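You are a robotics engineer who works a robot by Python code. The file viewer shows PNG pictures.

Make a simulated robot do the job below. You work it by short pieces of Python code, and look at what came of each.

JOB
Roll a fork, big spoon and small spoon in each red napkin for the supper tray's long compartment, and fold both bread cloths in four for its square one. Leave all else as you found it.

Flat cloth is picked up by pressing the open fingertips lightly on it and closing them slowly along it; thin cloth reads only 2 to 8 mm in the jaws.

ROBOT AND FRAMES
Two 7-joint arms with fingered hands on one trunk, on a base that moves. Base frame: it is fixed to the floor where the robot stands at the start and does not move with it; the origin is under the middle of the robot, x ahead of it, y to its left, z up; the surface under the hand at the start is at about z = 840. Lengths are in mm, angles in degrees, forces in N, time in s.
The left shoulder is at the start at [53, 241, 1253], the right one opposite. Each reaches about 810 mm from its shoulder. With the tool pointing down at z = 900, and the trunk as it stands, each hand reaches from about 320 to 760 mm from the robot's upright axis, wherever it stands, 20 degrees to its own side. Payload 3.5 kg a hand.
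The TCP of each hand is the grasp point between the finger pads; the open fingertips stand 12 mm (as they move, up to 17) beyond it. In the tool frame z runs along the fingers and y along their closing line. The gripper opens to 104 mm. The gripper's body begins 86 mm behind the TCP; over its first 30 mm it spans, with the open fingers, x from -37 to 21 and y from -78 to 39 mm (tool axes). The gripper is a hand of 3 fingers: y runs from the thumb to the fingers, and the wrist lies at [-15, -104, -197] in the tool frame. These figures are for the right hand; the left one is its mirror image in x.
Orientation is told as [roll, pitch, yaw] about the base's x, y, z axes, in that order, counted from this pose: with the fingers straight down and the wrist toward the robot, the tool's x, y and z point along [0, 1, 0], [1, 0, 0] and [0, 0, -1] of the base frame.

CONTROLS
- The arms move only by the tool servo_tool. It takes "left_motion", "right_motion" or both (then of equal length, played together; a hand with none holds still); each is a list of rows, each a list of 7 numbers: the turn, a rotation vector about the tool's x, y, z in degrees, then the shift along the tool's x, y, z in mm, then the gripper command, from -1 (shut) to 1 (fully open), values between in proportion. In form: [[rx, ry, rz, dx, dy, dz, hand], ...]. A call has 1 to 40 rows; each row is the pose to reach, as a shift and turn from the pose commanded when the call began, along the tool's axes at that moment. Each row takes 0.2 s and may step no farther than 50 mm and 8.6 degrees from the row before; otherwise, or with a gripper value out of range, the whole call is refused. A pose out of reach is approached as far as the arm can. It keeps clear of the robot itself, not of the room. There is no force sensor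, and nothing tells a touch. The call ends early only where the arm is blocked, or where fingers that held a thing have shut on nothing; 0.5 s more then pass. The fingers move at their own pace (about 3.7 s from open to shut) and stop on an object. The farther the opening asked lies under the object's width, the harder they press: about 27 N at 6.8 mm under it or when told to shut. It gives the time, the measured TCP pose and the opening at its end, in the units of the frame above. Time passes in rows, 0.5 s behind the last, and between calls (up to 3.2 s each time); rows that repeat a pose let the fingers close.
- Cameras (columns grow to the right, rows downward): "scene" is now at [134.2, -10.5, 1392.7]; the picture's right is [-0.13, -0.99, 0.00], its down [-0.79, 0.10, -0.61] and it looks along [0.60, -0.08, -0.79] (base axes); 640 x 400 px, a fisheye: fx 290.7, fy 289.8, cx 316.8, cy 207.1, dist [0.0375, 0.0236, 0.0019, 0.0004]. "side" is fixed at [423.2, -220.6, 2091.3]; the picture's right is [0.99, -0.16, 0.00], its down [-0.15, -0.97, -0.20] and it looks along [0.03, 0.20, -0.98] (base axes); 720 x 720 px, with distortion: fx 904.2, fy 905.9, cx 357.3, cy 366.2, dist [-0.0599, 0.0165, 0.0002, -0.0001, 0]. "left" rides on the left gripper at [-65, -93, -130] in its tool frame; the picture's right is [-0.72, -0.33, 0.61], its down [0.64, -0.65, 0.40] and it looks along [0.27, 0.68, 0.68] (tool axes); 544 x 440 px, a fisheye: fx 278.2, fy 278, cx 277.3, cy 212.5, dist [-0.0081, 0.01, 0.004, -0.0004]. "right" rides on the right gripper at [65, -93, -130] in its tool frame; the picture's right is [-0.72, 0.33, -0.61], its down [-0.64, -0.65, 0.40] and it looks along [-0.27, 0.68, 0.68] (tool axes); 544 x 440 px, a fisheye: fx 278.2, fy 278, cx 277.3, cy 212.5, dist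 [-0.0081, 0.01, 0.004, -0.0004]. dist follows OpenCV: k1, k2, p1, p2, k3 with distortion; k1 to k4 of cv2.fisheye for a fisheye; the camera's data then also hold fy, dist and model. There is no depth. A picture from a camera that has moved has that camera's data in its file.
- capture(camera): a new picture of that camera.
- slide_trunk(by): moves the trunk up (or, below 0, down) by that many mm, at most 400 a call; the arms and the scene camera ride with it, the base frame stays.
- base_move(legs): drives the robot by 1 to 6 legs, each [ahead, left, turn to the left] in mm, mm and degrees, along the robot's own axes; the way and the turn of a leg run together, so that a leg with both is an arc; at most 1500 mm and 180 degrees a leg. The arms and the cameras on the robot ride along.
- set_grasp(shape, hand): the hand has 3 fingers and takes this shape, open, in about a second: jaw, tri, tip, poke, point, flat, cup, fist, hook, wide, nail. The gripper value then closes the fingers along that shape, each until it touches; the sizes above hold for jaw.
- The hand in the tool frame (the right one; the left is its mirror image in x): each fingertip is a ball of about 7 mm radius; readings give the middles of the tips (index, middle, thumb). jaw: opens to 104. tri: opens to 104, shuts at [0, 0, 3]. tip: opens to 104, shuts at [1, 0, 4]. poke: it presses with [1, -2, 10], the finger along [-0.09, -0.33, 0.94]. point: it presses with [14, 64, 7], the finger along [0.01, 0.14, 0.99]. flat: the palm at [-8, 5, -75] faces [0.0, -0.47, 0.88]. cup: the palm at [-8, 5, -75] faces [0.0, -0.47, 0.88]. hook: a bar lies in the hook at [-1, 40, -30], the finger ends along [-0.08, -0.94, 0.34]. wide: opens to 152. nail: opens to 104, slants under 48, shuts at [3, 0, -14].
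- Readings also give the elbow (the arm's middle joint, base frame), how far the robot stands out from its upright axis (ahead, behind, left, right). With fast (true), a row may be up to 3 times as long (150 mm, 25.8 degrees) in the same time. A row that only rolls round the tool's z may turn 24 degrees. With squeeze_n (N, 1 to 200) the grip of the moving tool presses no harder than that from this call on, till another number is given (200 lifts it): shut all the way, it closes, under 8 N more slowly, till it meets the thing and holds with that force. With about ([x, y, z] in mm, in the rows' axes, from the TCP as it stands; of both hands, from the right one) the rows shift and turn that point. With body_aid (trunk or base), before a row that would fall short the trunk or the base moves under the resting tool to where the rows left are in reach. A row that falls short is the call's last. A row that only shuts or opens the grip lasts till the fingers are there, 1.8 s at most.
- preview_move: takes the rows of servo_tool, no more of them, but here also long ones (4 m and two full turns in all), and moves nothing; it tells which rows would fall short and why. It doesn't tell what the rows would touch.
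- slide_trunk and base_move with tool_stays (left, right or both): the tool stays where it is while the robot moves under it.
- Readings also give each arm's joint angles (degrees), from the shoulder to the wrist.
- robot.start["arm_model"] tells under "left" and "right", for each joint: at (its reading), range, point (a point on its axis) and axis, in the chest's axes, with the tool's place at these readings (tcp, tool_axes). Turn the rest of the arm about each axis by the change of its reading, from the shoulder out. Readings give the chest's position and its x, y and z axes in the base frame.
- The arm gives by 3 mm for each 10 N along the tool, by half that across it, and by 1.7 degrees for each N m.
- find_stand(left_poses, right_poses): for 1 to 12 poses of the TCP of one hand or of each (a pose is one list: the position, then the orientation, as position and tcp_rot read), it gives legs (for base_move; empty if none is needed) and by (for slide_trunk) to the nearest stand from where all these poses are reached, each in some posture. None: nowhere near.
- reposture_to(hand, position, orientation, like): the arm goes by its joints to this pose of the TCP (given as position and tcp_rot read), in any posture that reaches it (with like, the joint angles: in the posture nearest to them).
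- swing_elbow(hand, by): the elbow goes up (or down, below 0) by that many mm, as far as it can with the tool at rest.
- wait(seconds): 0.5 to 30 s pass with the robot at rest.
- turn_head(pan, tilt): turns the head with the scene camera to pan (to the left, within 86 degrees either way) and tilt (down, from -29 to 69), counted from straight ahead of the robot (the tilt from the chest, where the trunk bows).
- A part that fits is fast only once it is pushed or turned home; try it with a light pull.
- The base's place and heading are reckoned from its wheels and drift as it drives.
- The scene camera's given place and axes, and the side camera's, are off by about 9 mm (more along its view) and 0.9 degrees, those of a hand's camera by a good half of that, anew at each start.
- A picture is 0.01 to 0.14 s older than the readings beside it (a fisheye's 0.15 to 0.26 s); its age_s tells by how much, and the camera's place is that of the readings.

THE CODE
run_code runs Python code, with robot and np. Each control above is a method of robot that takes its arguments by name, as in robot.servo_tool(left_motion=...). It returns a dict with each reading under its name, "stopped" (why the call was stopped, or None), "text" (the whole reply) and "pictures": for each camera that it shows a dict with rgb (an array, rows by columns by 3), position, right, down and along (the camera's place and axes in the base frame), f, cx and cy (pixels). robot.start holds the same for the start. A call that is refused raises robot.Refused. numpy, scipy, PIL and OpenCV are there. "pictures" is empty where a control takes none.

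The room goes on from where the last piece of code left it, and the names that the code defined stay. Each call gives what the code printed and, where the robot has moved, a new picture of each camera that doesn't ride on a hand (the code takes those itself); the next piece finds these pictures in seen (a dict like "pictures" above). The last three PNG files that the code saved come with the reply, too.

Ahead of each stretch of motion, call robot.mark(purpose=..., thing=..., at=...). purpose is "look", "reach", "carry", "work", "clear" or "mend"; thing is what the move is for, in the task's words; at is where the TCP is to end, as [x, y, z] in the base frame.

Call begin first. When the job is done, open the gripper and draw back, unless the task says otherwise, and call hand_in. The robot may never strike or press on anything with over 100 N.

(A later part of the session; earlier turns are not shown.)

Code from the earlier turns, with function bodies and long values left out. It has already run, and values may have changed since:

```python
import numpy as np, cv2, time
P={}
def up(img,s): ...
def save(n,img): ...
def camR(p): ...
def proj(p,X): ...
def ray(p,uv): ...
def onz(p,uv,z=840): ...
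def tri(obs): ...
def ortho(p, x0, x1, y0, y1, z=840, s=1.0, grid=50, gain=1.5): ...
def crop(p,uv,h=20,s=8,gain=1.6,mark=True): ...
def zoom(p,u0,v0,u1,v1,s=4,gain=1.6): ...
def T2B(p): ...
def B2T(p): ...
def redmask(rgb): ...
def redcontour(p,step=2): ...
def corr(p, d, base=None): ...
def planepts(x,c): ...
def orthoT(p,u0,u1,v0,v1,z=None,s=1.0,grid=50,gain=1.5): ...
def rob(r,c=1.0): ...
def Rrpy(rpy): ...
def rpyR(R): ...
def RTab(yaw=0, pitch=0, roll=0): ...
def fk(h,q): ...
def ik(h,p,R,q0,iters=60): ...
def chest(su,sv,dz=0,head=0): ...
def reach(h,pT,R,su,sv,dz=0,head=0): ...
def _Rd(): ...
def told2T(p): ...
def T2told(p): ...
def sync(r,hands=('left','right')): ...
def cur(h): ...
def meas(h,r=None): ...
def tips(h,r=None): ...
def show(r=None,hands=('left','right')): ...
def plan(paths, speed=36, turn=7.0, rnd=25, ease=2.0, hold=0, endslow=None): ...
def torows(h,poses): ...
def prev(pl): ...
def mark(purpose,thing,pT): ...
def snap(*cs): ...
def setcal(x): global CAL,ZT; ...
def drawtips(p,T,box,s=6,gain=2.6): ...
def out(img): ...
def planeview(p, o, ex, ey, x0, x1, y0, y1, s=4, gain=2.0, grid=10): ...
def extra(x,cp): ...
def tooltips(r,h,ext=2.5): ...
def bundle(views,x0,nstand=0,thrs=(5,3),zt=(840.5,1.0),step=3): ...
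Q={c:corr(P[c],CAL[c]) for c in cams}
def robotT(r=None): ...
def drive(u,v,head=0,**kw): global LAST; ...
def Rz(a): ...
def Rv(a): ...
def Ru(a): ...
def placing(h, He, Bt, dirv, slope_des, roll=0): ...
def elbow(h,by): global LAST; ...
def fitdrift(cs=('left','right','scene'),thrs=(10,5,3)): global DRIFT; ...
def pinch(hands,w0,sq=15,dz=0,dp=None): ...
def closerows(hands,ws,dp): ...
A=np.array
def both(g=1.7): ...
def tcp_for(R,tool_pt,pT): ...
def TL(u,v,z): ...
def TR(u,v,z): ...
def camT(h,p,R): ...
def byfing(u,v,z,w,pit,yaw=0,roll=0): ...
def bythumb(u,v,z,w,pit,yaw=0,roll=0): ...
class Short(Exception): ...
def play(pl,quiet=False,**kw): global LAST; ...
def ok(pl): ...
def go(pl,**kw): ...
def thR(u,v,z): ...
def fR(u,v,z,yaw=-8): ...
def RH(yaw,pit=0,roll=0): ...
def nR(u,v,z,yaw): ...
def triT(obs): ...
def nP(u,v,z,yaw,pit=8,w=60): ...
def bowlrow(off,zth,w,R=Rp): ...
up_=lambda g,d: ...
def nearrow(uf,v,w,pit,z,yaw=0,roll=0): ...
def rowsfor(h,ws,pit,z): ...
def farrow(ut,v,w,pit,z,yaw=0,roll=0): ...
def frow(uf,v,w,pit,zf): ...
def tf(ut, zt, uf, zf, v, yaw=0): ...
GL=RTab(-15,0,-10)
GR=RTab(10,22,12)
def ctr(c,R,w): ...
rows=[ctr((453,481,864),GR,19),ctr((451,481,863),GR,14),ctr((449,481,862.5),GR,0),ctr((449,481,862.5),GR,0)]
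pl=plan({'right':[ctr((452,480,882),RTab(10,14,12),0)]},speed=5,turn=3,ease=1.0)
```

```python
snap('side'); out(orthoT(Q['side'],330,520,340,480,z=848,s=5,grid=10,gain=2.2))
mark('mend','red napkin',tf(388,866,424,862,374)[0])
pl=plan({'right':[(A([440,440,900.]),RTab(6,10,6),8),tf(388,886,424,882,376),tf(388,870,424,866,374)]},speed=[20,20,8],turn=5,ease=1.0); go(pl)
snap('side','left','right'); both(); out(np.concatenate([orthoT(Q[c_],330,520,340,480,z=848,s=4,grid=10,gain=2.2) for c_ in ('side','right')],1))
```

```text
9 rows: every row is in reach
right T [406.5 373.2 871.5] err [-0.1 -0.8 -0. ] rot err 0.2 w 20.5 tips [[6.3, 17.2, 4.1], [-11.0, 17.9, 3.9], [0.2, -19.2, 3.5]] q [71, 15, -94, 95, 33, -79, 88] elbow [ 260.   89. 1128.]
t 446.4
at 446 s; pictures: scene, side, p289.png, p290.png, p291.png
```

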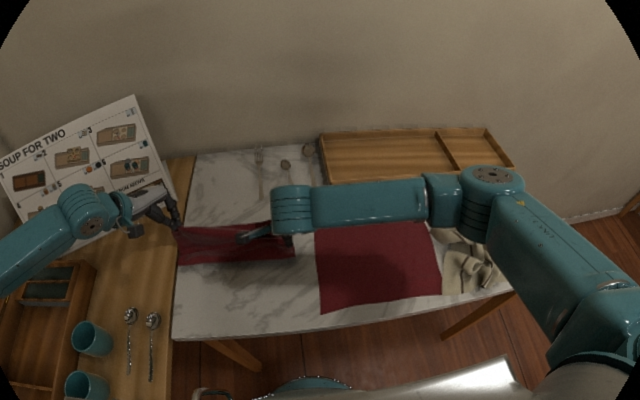

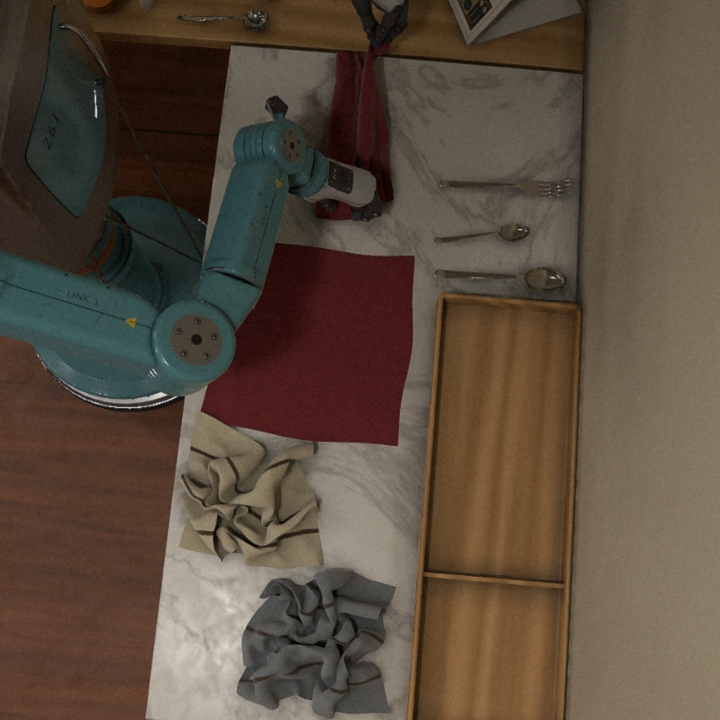

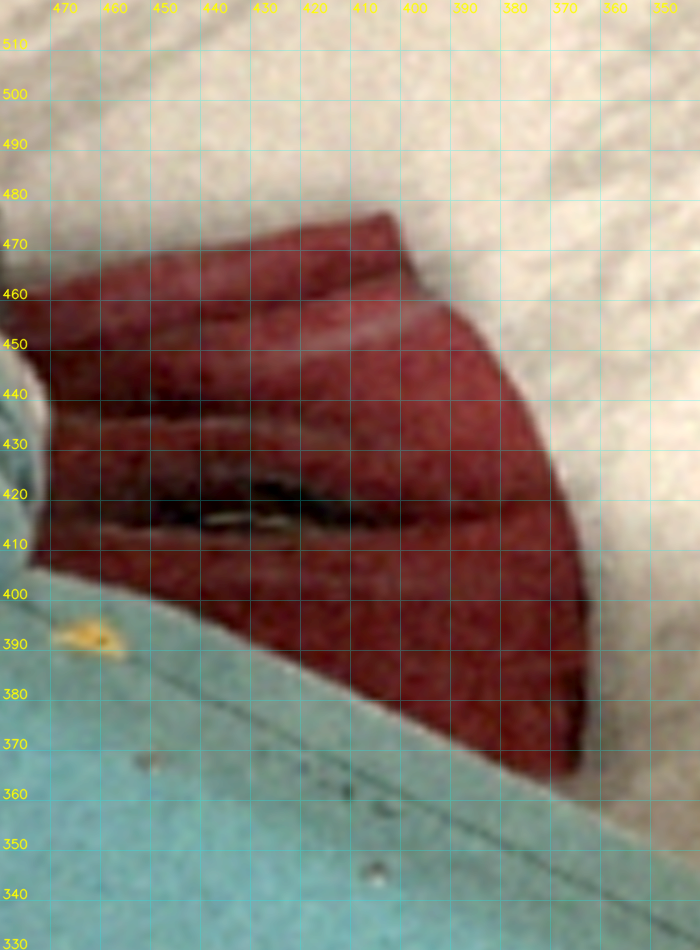

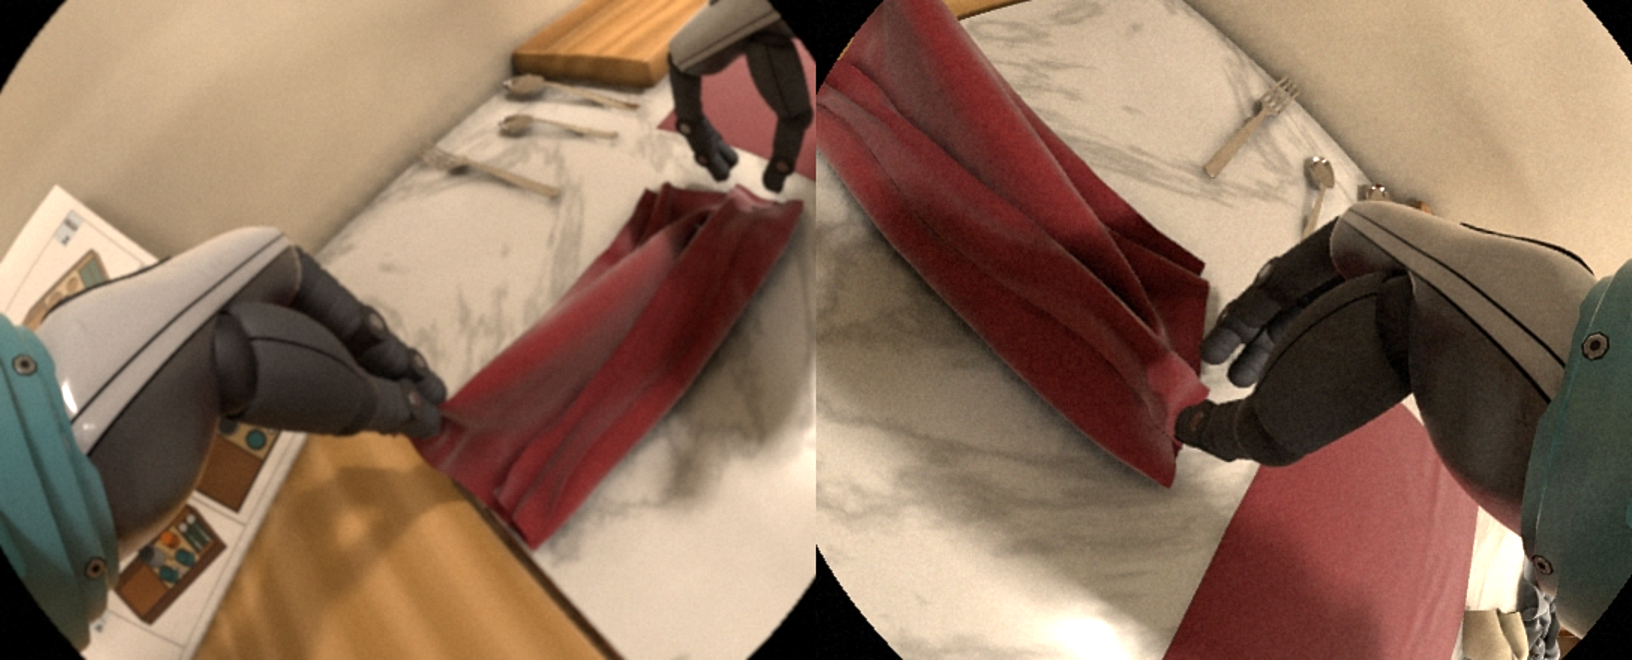

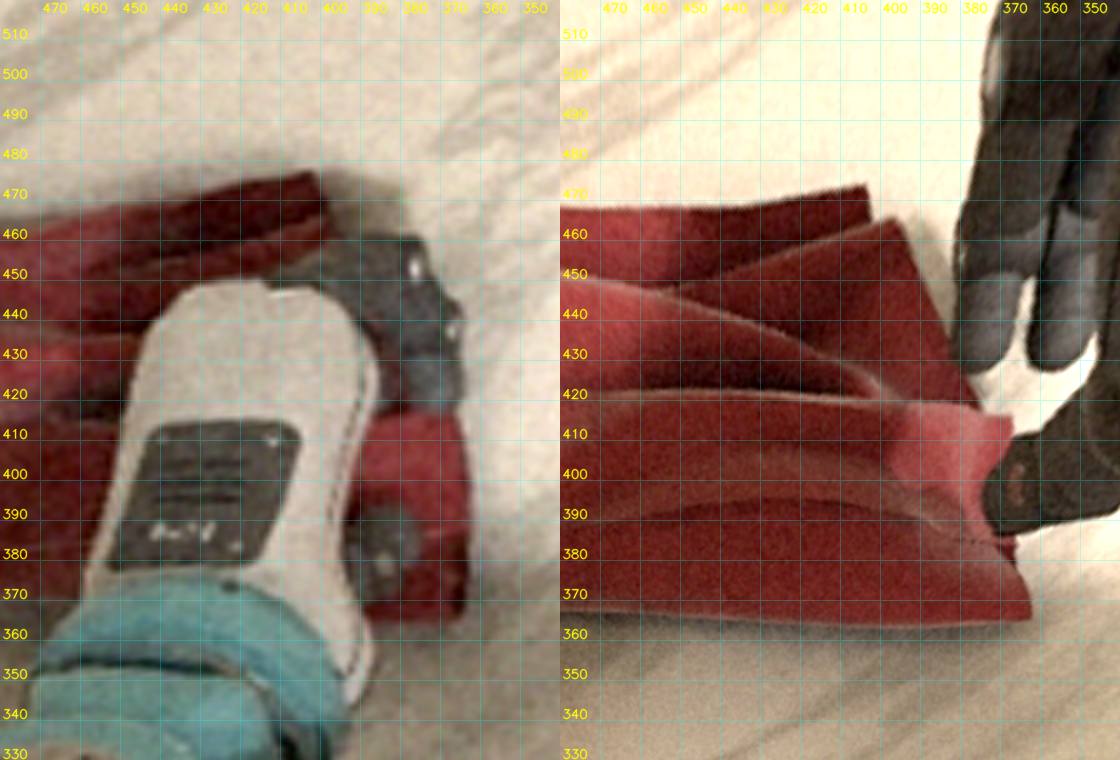

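```python
pL,RL_,_=cur('left')
mark('mend','red napkin',tf(342,861,377,847.3,385)[0])
pl=plan({'right':[tf(392,866,428,853,386),tf(392,860,428,847.2,386)]},speed=[7,3.5],turn=4,ease=0.8); go(pl); print(tips('right').round(1))
pl=plan({'right':[tf(342,860,378,847.2,384)],'left':[(pL+[-18,-6,-6],RL_,0)]},speed=8,ease=1.0); go(pl); print(tips('right').round(1))
snap('side','left','right'); both(); out(np.concatenate([orthoT(Q[c_],290,520,340,560,z=848,s=3.4,grid=20,gain=2.2) for c_ in ('side','right')],1))
```

```text
6 rows: every row is in reach
right T [411.5 385.7 857.1] err [ 0.1 -0.3  0.2] rot err 0.1 w 21.7 tips [[6.5, 17.8, 3.1], [-10.9, 18.4, 3.9], [0.2, -19.2, 3.5]] q [72, 9, -91, 79, 50, -76, 75] elbow [ 264.  120. 1131.]
t 448.1
[[427.4 392.2 848.6]
 [427.8 374.8 847.6]
 [392.2 385.9 859.8]]
8 rows: every row is in reach
right T [361.7 383.6 857.6] err [ 0.3 -0.4  0.7] rot err 0.1 w 22.3 tips [[4.9, 19.0, 4.0], [-10.9, 18.4, 3.9], [0.2, -19.2, 3.5]] q [71, 12, -93, 92, 46, -80, 85] elbow [ 260.  100. 1125.]
left T [412.6 611.8 920.3] err [-1.4 -0.2 -0.7] rot err 0.5 w 0.0 tips [[-5.9, 1.6, 4.1], [6.1, 5.6, 4.9], [3.2, -5.0, 3.8]] q [53, 63, -67, 114, 47, -46, 46] elbow [ 113.  876. 1152.]
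t 450.1
[[378.5 388.5 847.9]
 [378.  372.7 848.2]
 [342.4 383.8 860.3]]
at 450 s; pictures: scene, side, p292.png, p293.png
```

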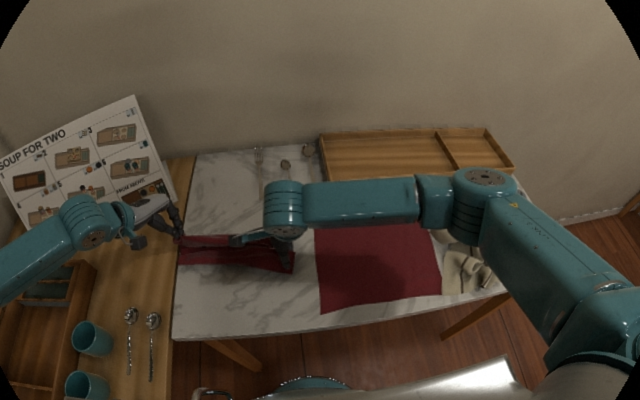

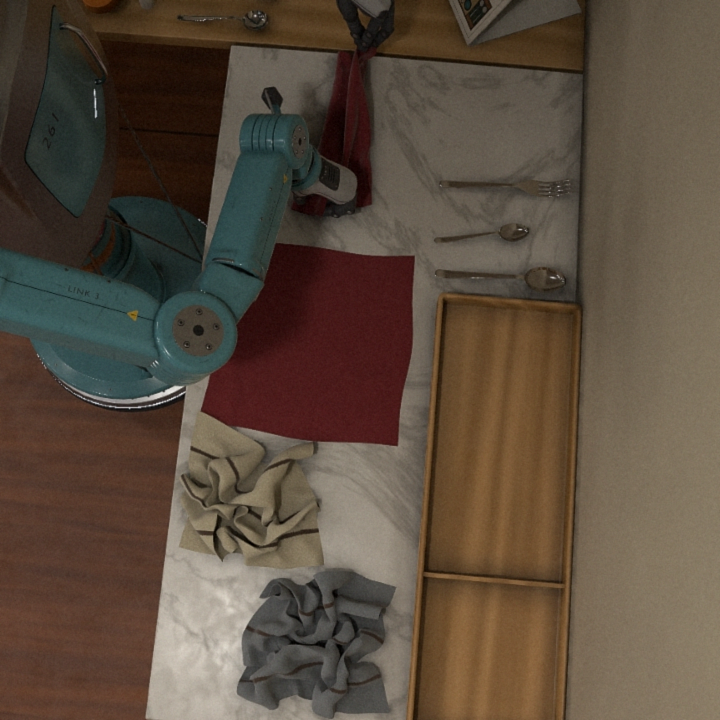

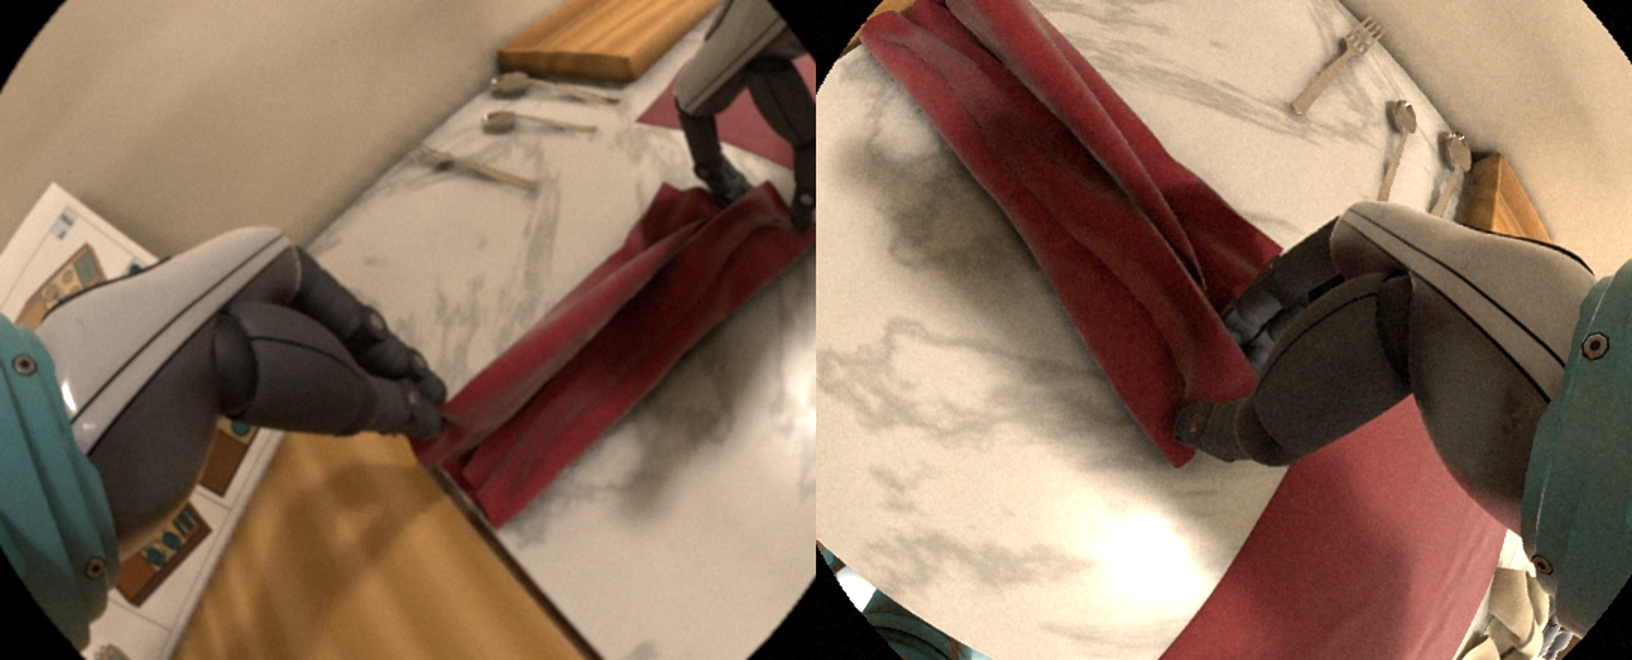

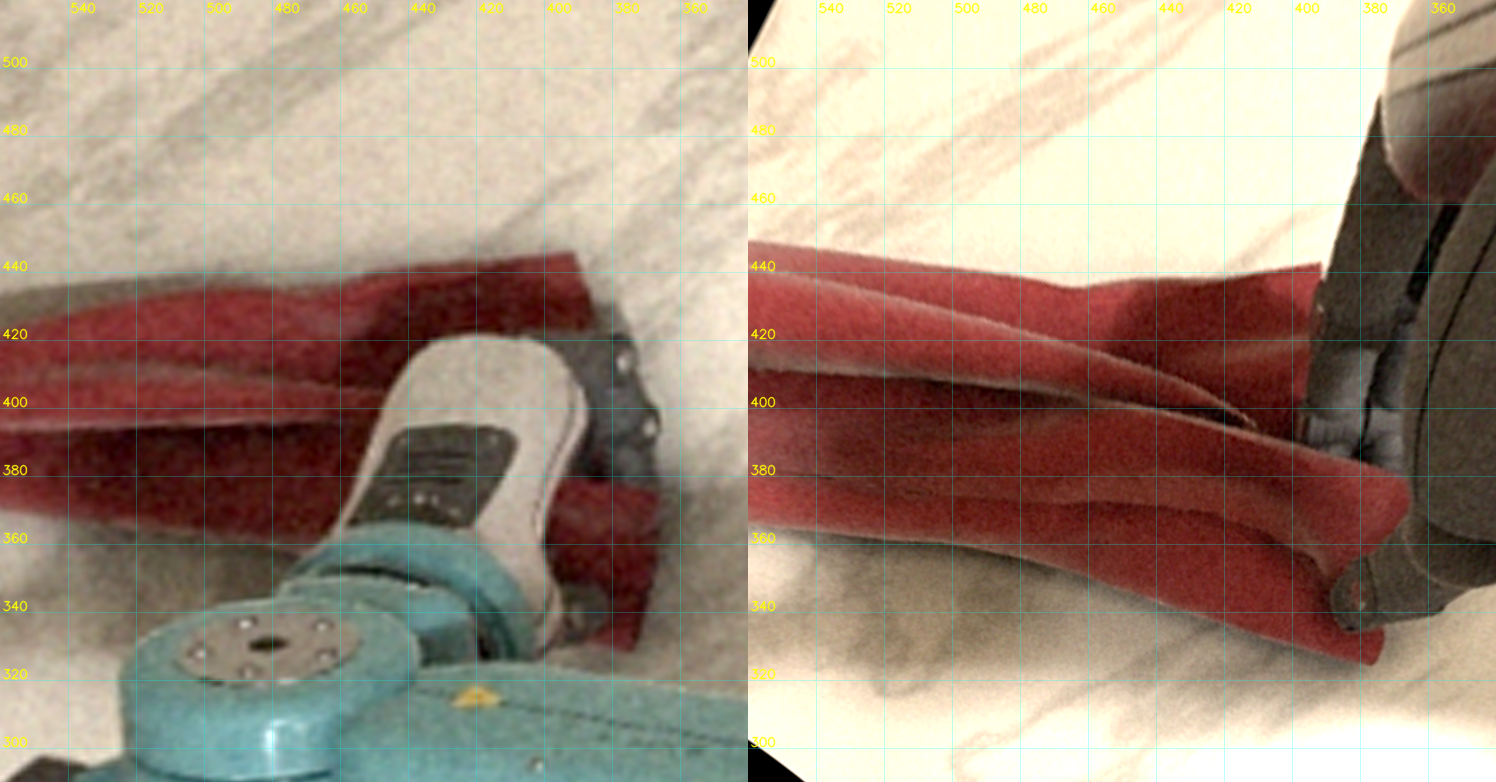

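```python
pL,RL_,_=cur('left'); pR,RR,_=cur('right')
def side_row(u,vt,zt,vf,zf,yaw=90):
    sep=np.hypot(vf-vt,zf-zt); w=max(sep-14.6,0); pit=np.degrees(np.arctan2(zt-zf-0.9,abs(vf-vt)))
    R=RH(yaw,pit); return (tcp_for(R,(0,7+w/2,4),(u,vf,zf)),R,w)
mark('mend','red napkin',side_row(428,400,870,458,870)[0])
pl=plan({'right':[(pR+[3,0,3],RR,22),(pR+[16,0,12],RR,24),(A([400,395,895.]),RTab(35,6,0),34),side_row(428,400,884,458,884),side_row(428,400,872,458,872)],
         'left':[(pL,RL_,0),(pL+[3,0,0],RL_,0),(pL+[12,0,-4],RL_,0),(pL+[20,0,-8],RL_,0),(pL+[20,0,-8],RL_,0)]},speed=[6,12,25,25,10],turn=8,ease=1.0); go(pl)
snap('side','left','right'); both(); out(np.concatenate([orthoT(Q[c_],300,480,340,540,z=846,s=3.6,grid=20,gain=2.2) for c_ in ('side','right')],1)); print(tips('right').round(1))
```

```text
16 rows: every row is in reach
right T [427.8 429.1 875.9] err [-0.2 -0.2  0.3] rot err 0.3 w 42.8 tips [[5.7, 27.9, 4.9], [-10.6, 28.0, 4.0], [-0.6, -28.8, 2.6]] q [74, 10, -90, 63, 100, -48, -48] elbow [ 268.  115. 1141.]
left T [432.7 611.2 912.6] err [-1.3 -0.8 -0.4] rot err 0.5 w 0.0 tips [[-5.9, 1.6, 4.1], [6.1, 5.6, 4.9], [3.2, -5.0, 3.8]] q [55, 60, -69, 109, 48, -44, 44] elbow [ 127.  868. 1148.]
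t 453.8
[[422.1 457.1 871.6]
 [438.4 457.2 872.5]
 [428.4 400.3 872.7]]
at 454 s; pictures: scene, side, p294.png, p295.png
```

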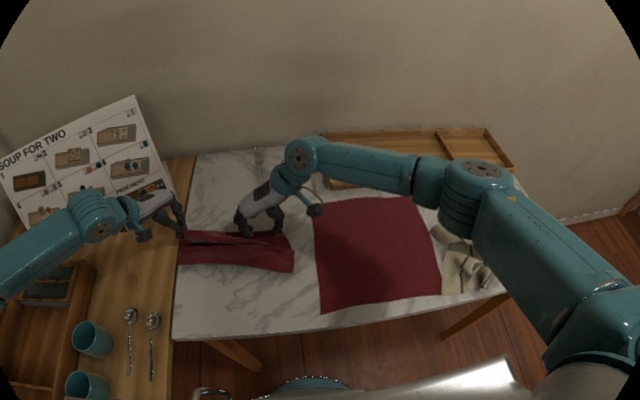

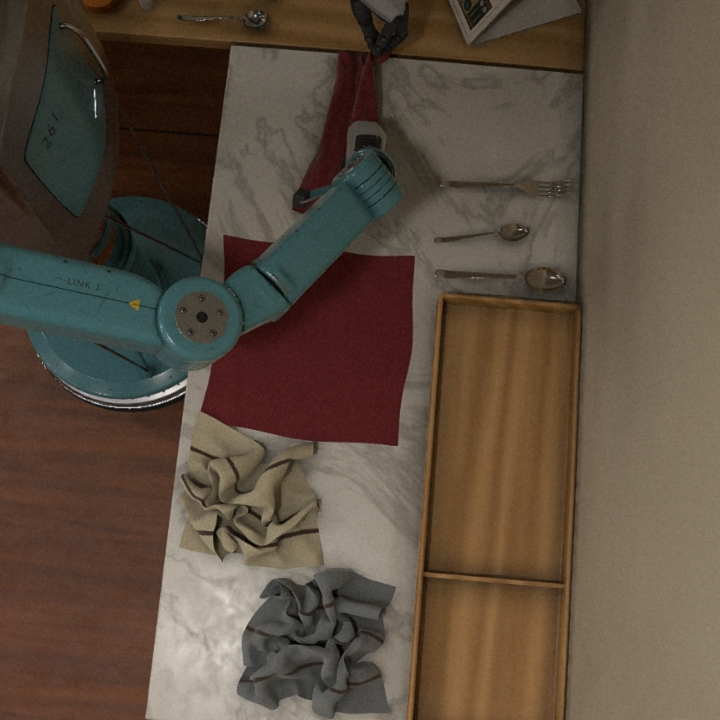

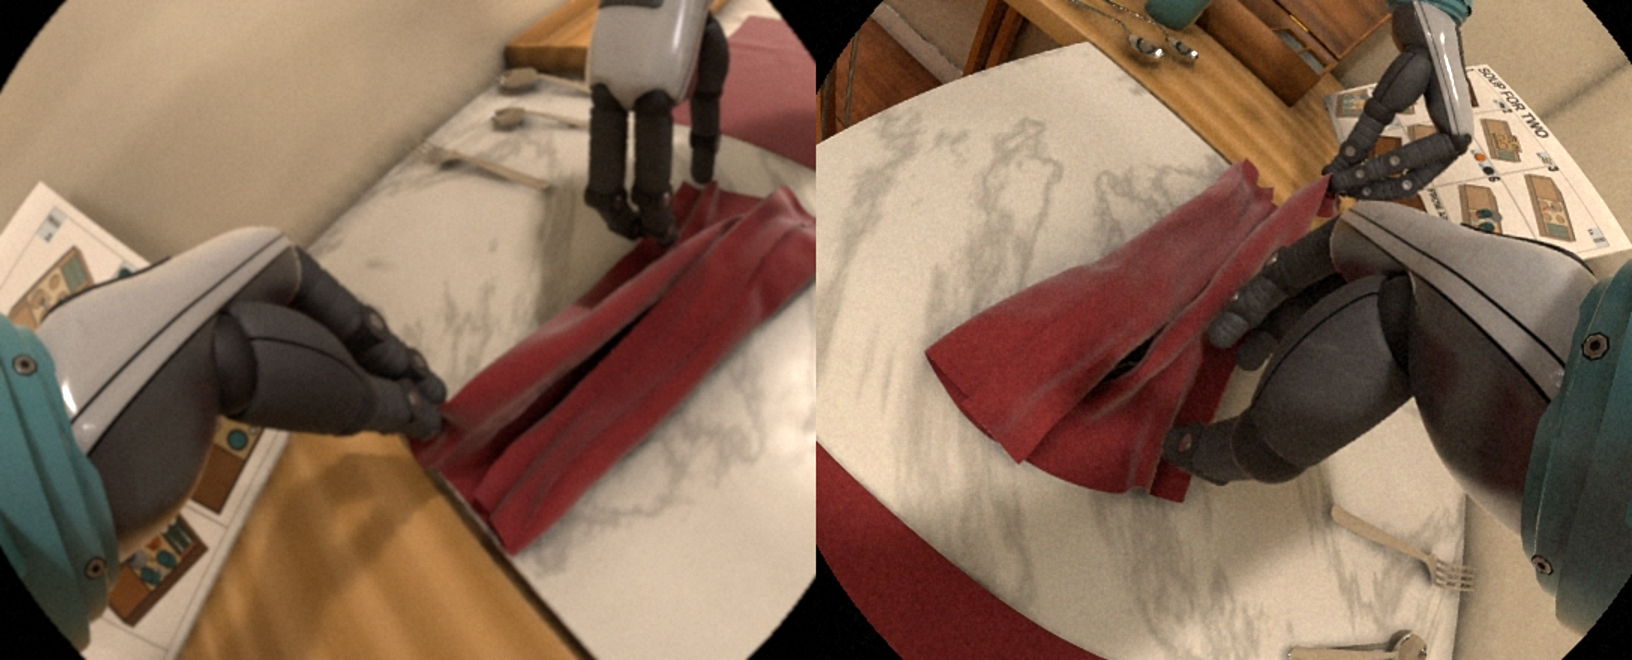

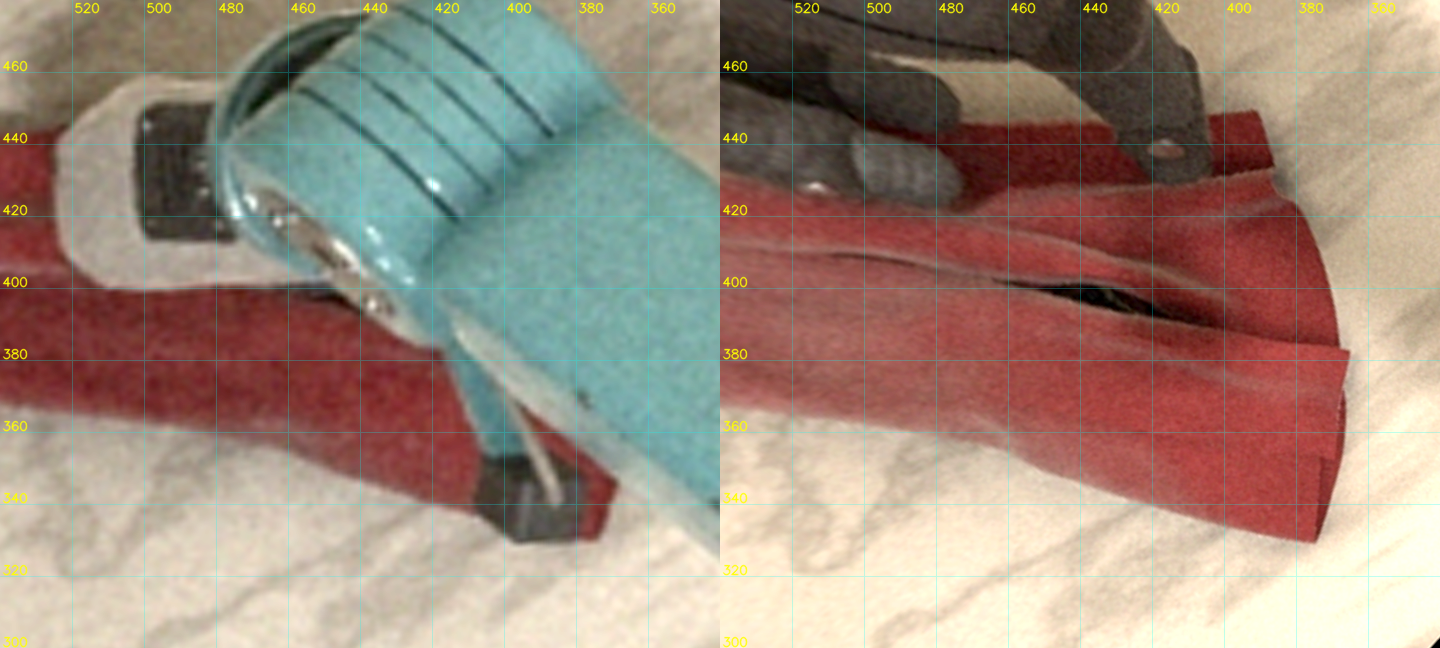

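```python
out(zoom(P['right'],60,190,300,350,6,2.2)); out(zoom(P['left'],400,100,544,220,8,2.2))
```

```text
at 454 s; pictures: p296.png, p297.png
```

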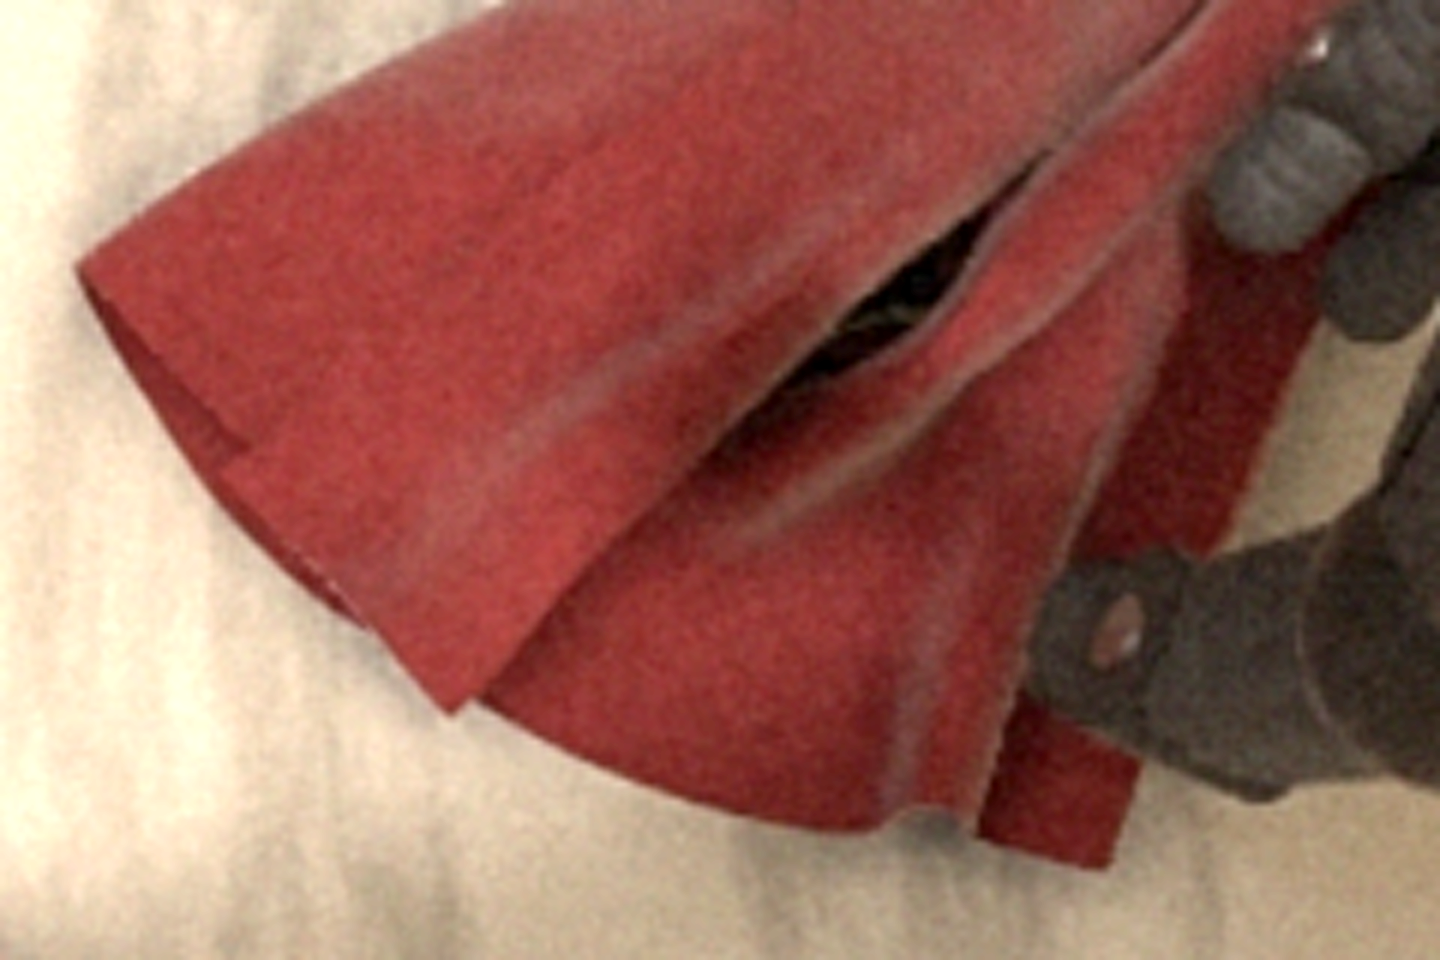

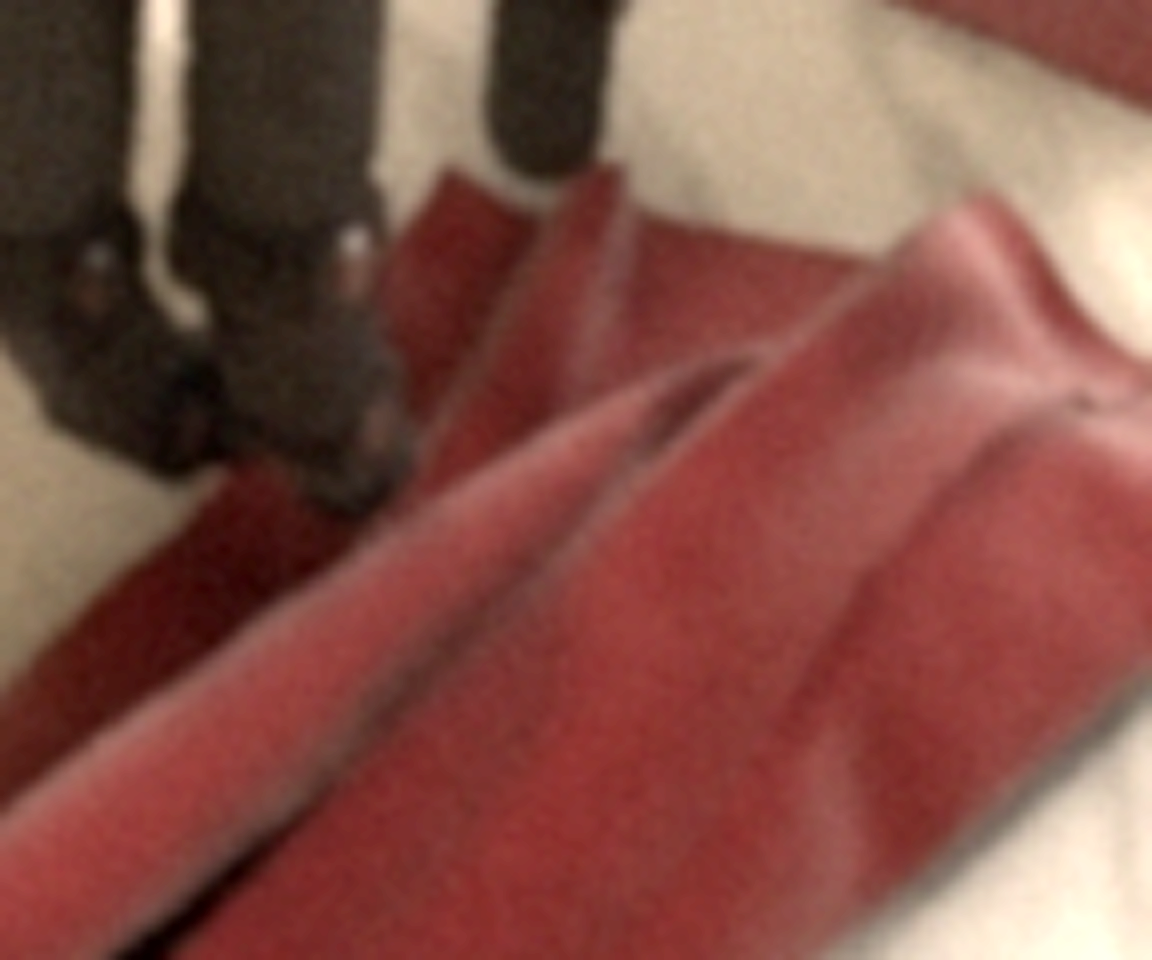

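```python
import inspect
for h in ('left','right'):
    p,R,w=cur(h); print(h,np.round(p,1),w); print(np.round(R,3)); print(tips(h))
```

```text
left [434. 612. 913.] 0
[[ 0.489  0.871 -0.043]
 [ 0.856 -0.489 -0.168]
 [-0.168  0.045 -0.985]]
[[432.77039249 604.45537394 909.64890032]
 [439.6999678  614.73794093 907.02405706]
 [428.70481928 614.81959176 908.06330785]]
right [428.  429.2 875.6] 43.4
[[-0.968  0.25   0.004]
 [ 0.25   0.968  0.015]
 [ 0.     0.016 -1.   ]]
[[422.09596608 457.07430887 871.59532182]
 [438.39748466 457.16132712 872.46877469]
 [428.41839048 400.34085658 872.69638552]]
at 454 s; pictures: none, as the robot has not moved
```

```python
snap('side','scene','left','right')
both()
out(orthoT(Q['side'],260,560,300,700,s=2.5,grid=50))
out(orthoT(Q['scene'],260,560,300,700,s=2.5,grid=50))
```

```text
at 454 s; pictures: p298.png, p299.png, p300.png
```

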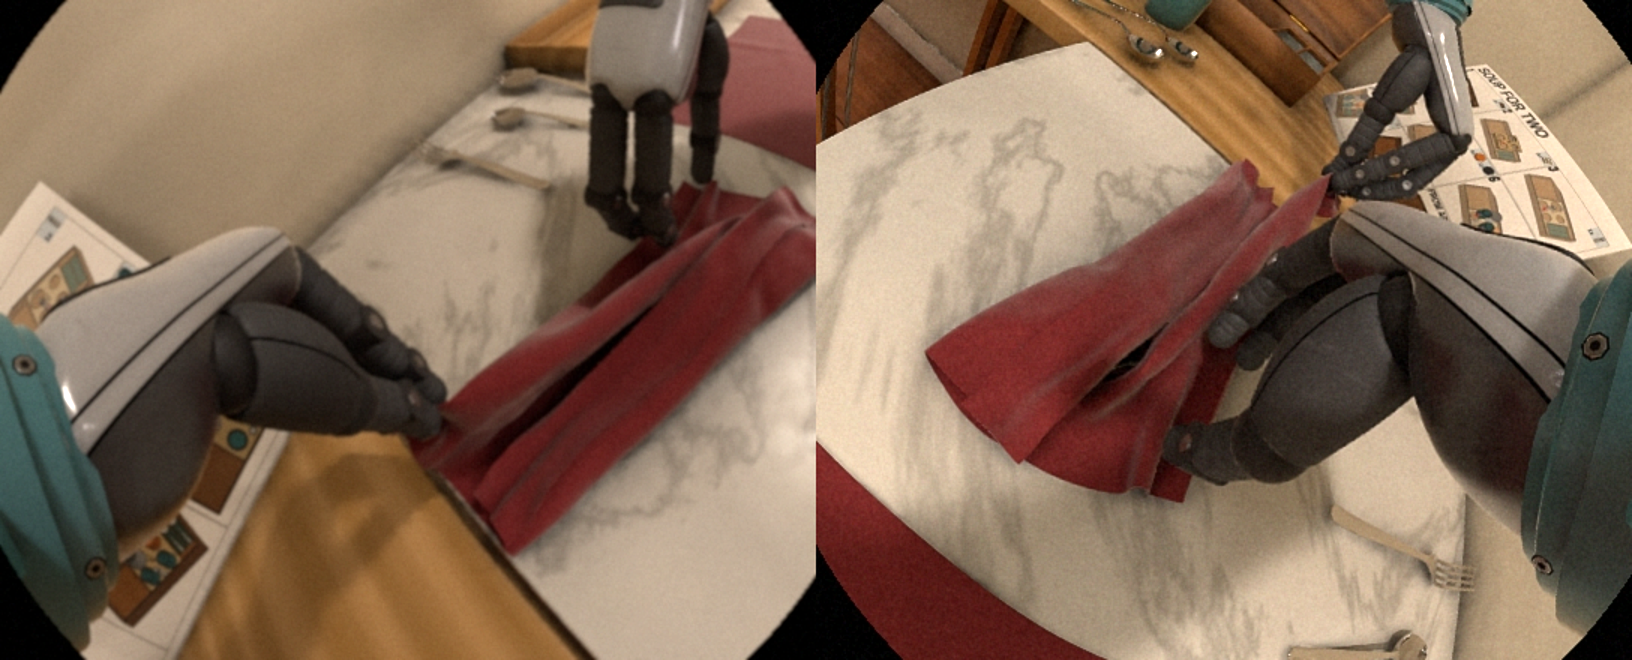

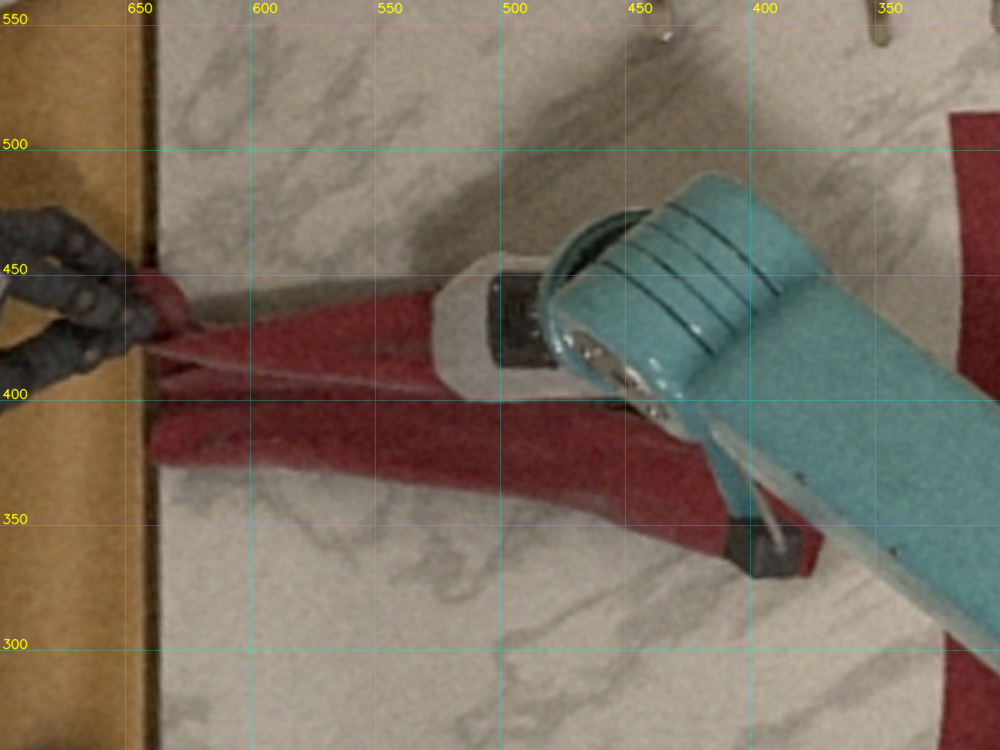

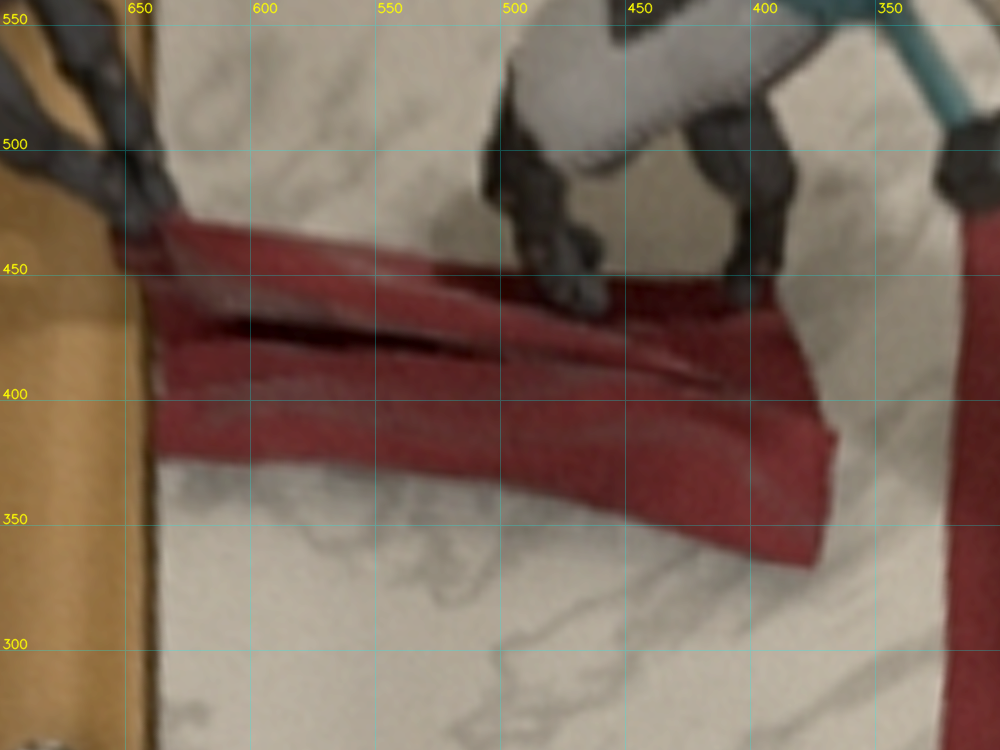

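```python
out(zoom(P['right'],50,160,330,370,s=5,gain=2.2))
out(zoom(P['left'],330,80,544,300,s=5,gain=2.2))
out(orthoT(Q['right'],310,480,350,560,s=5,grid=20,gain=2.2))
```

```text
at 454 s; pictures: p301.png, p302.png, p303.png
```

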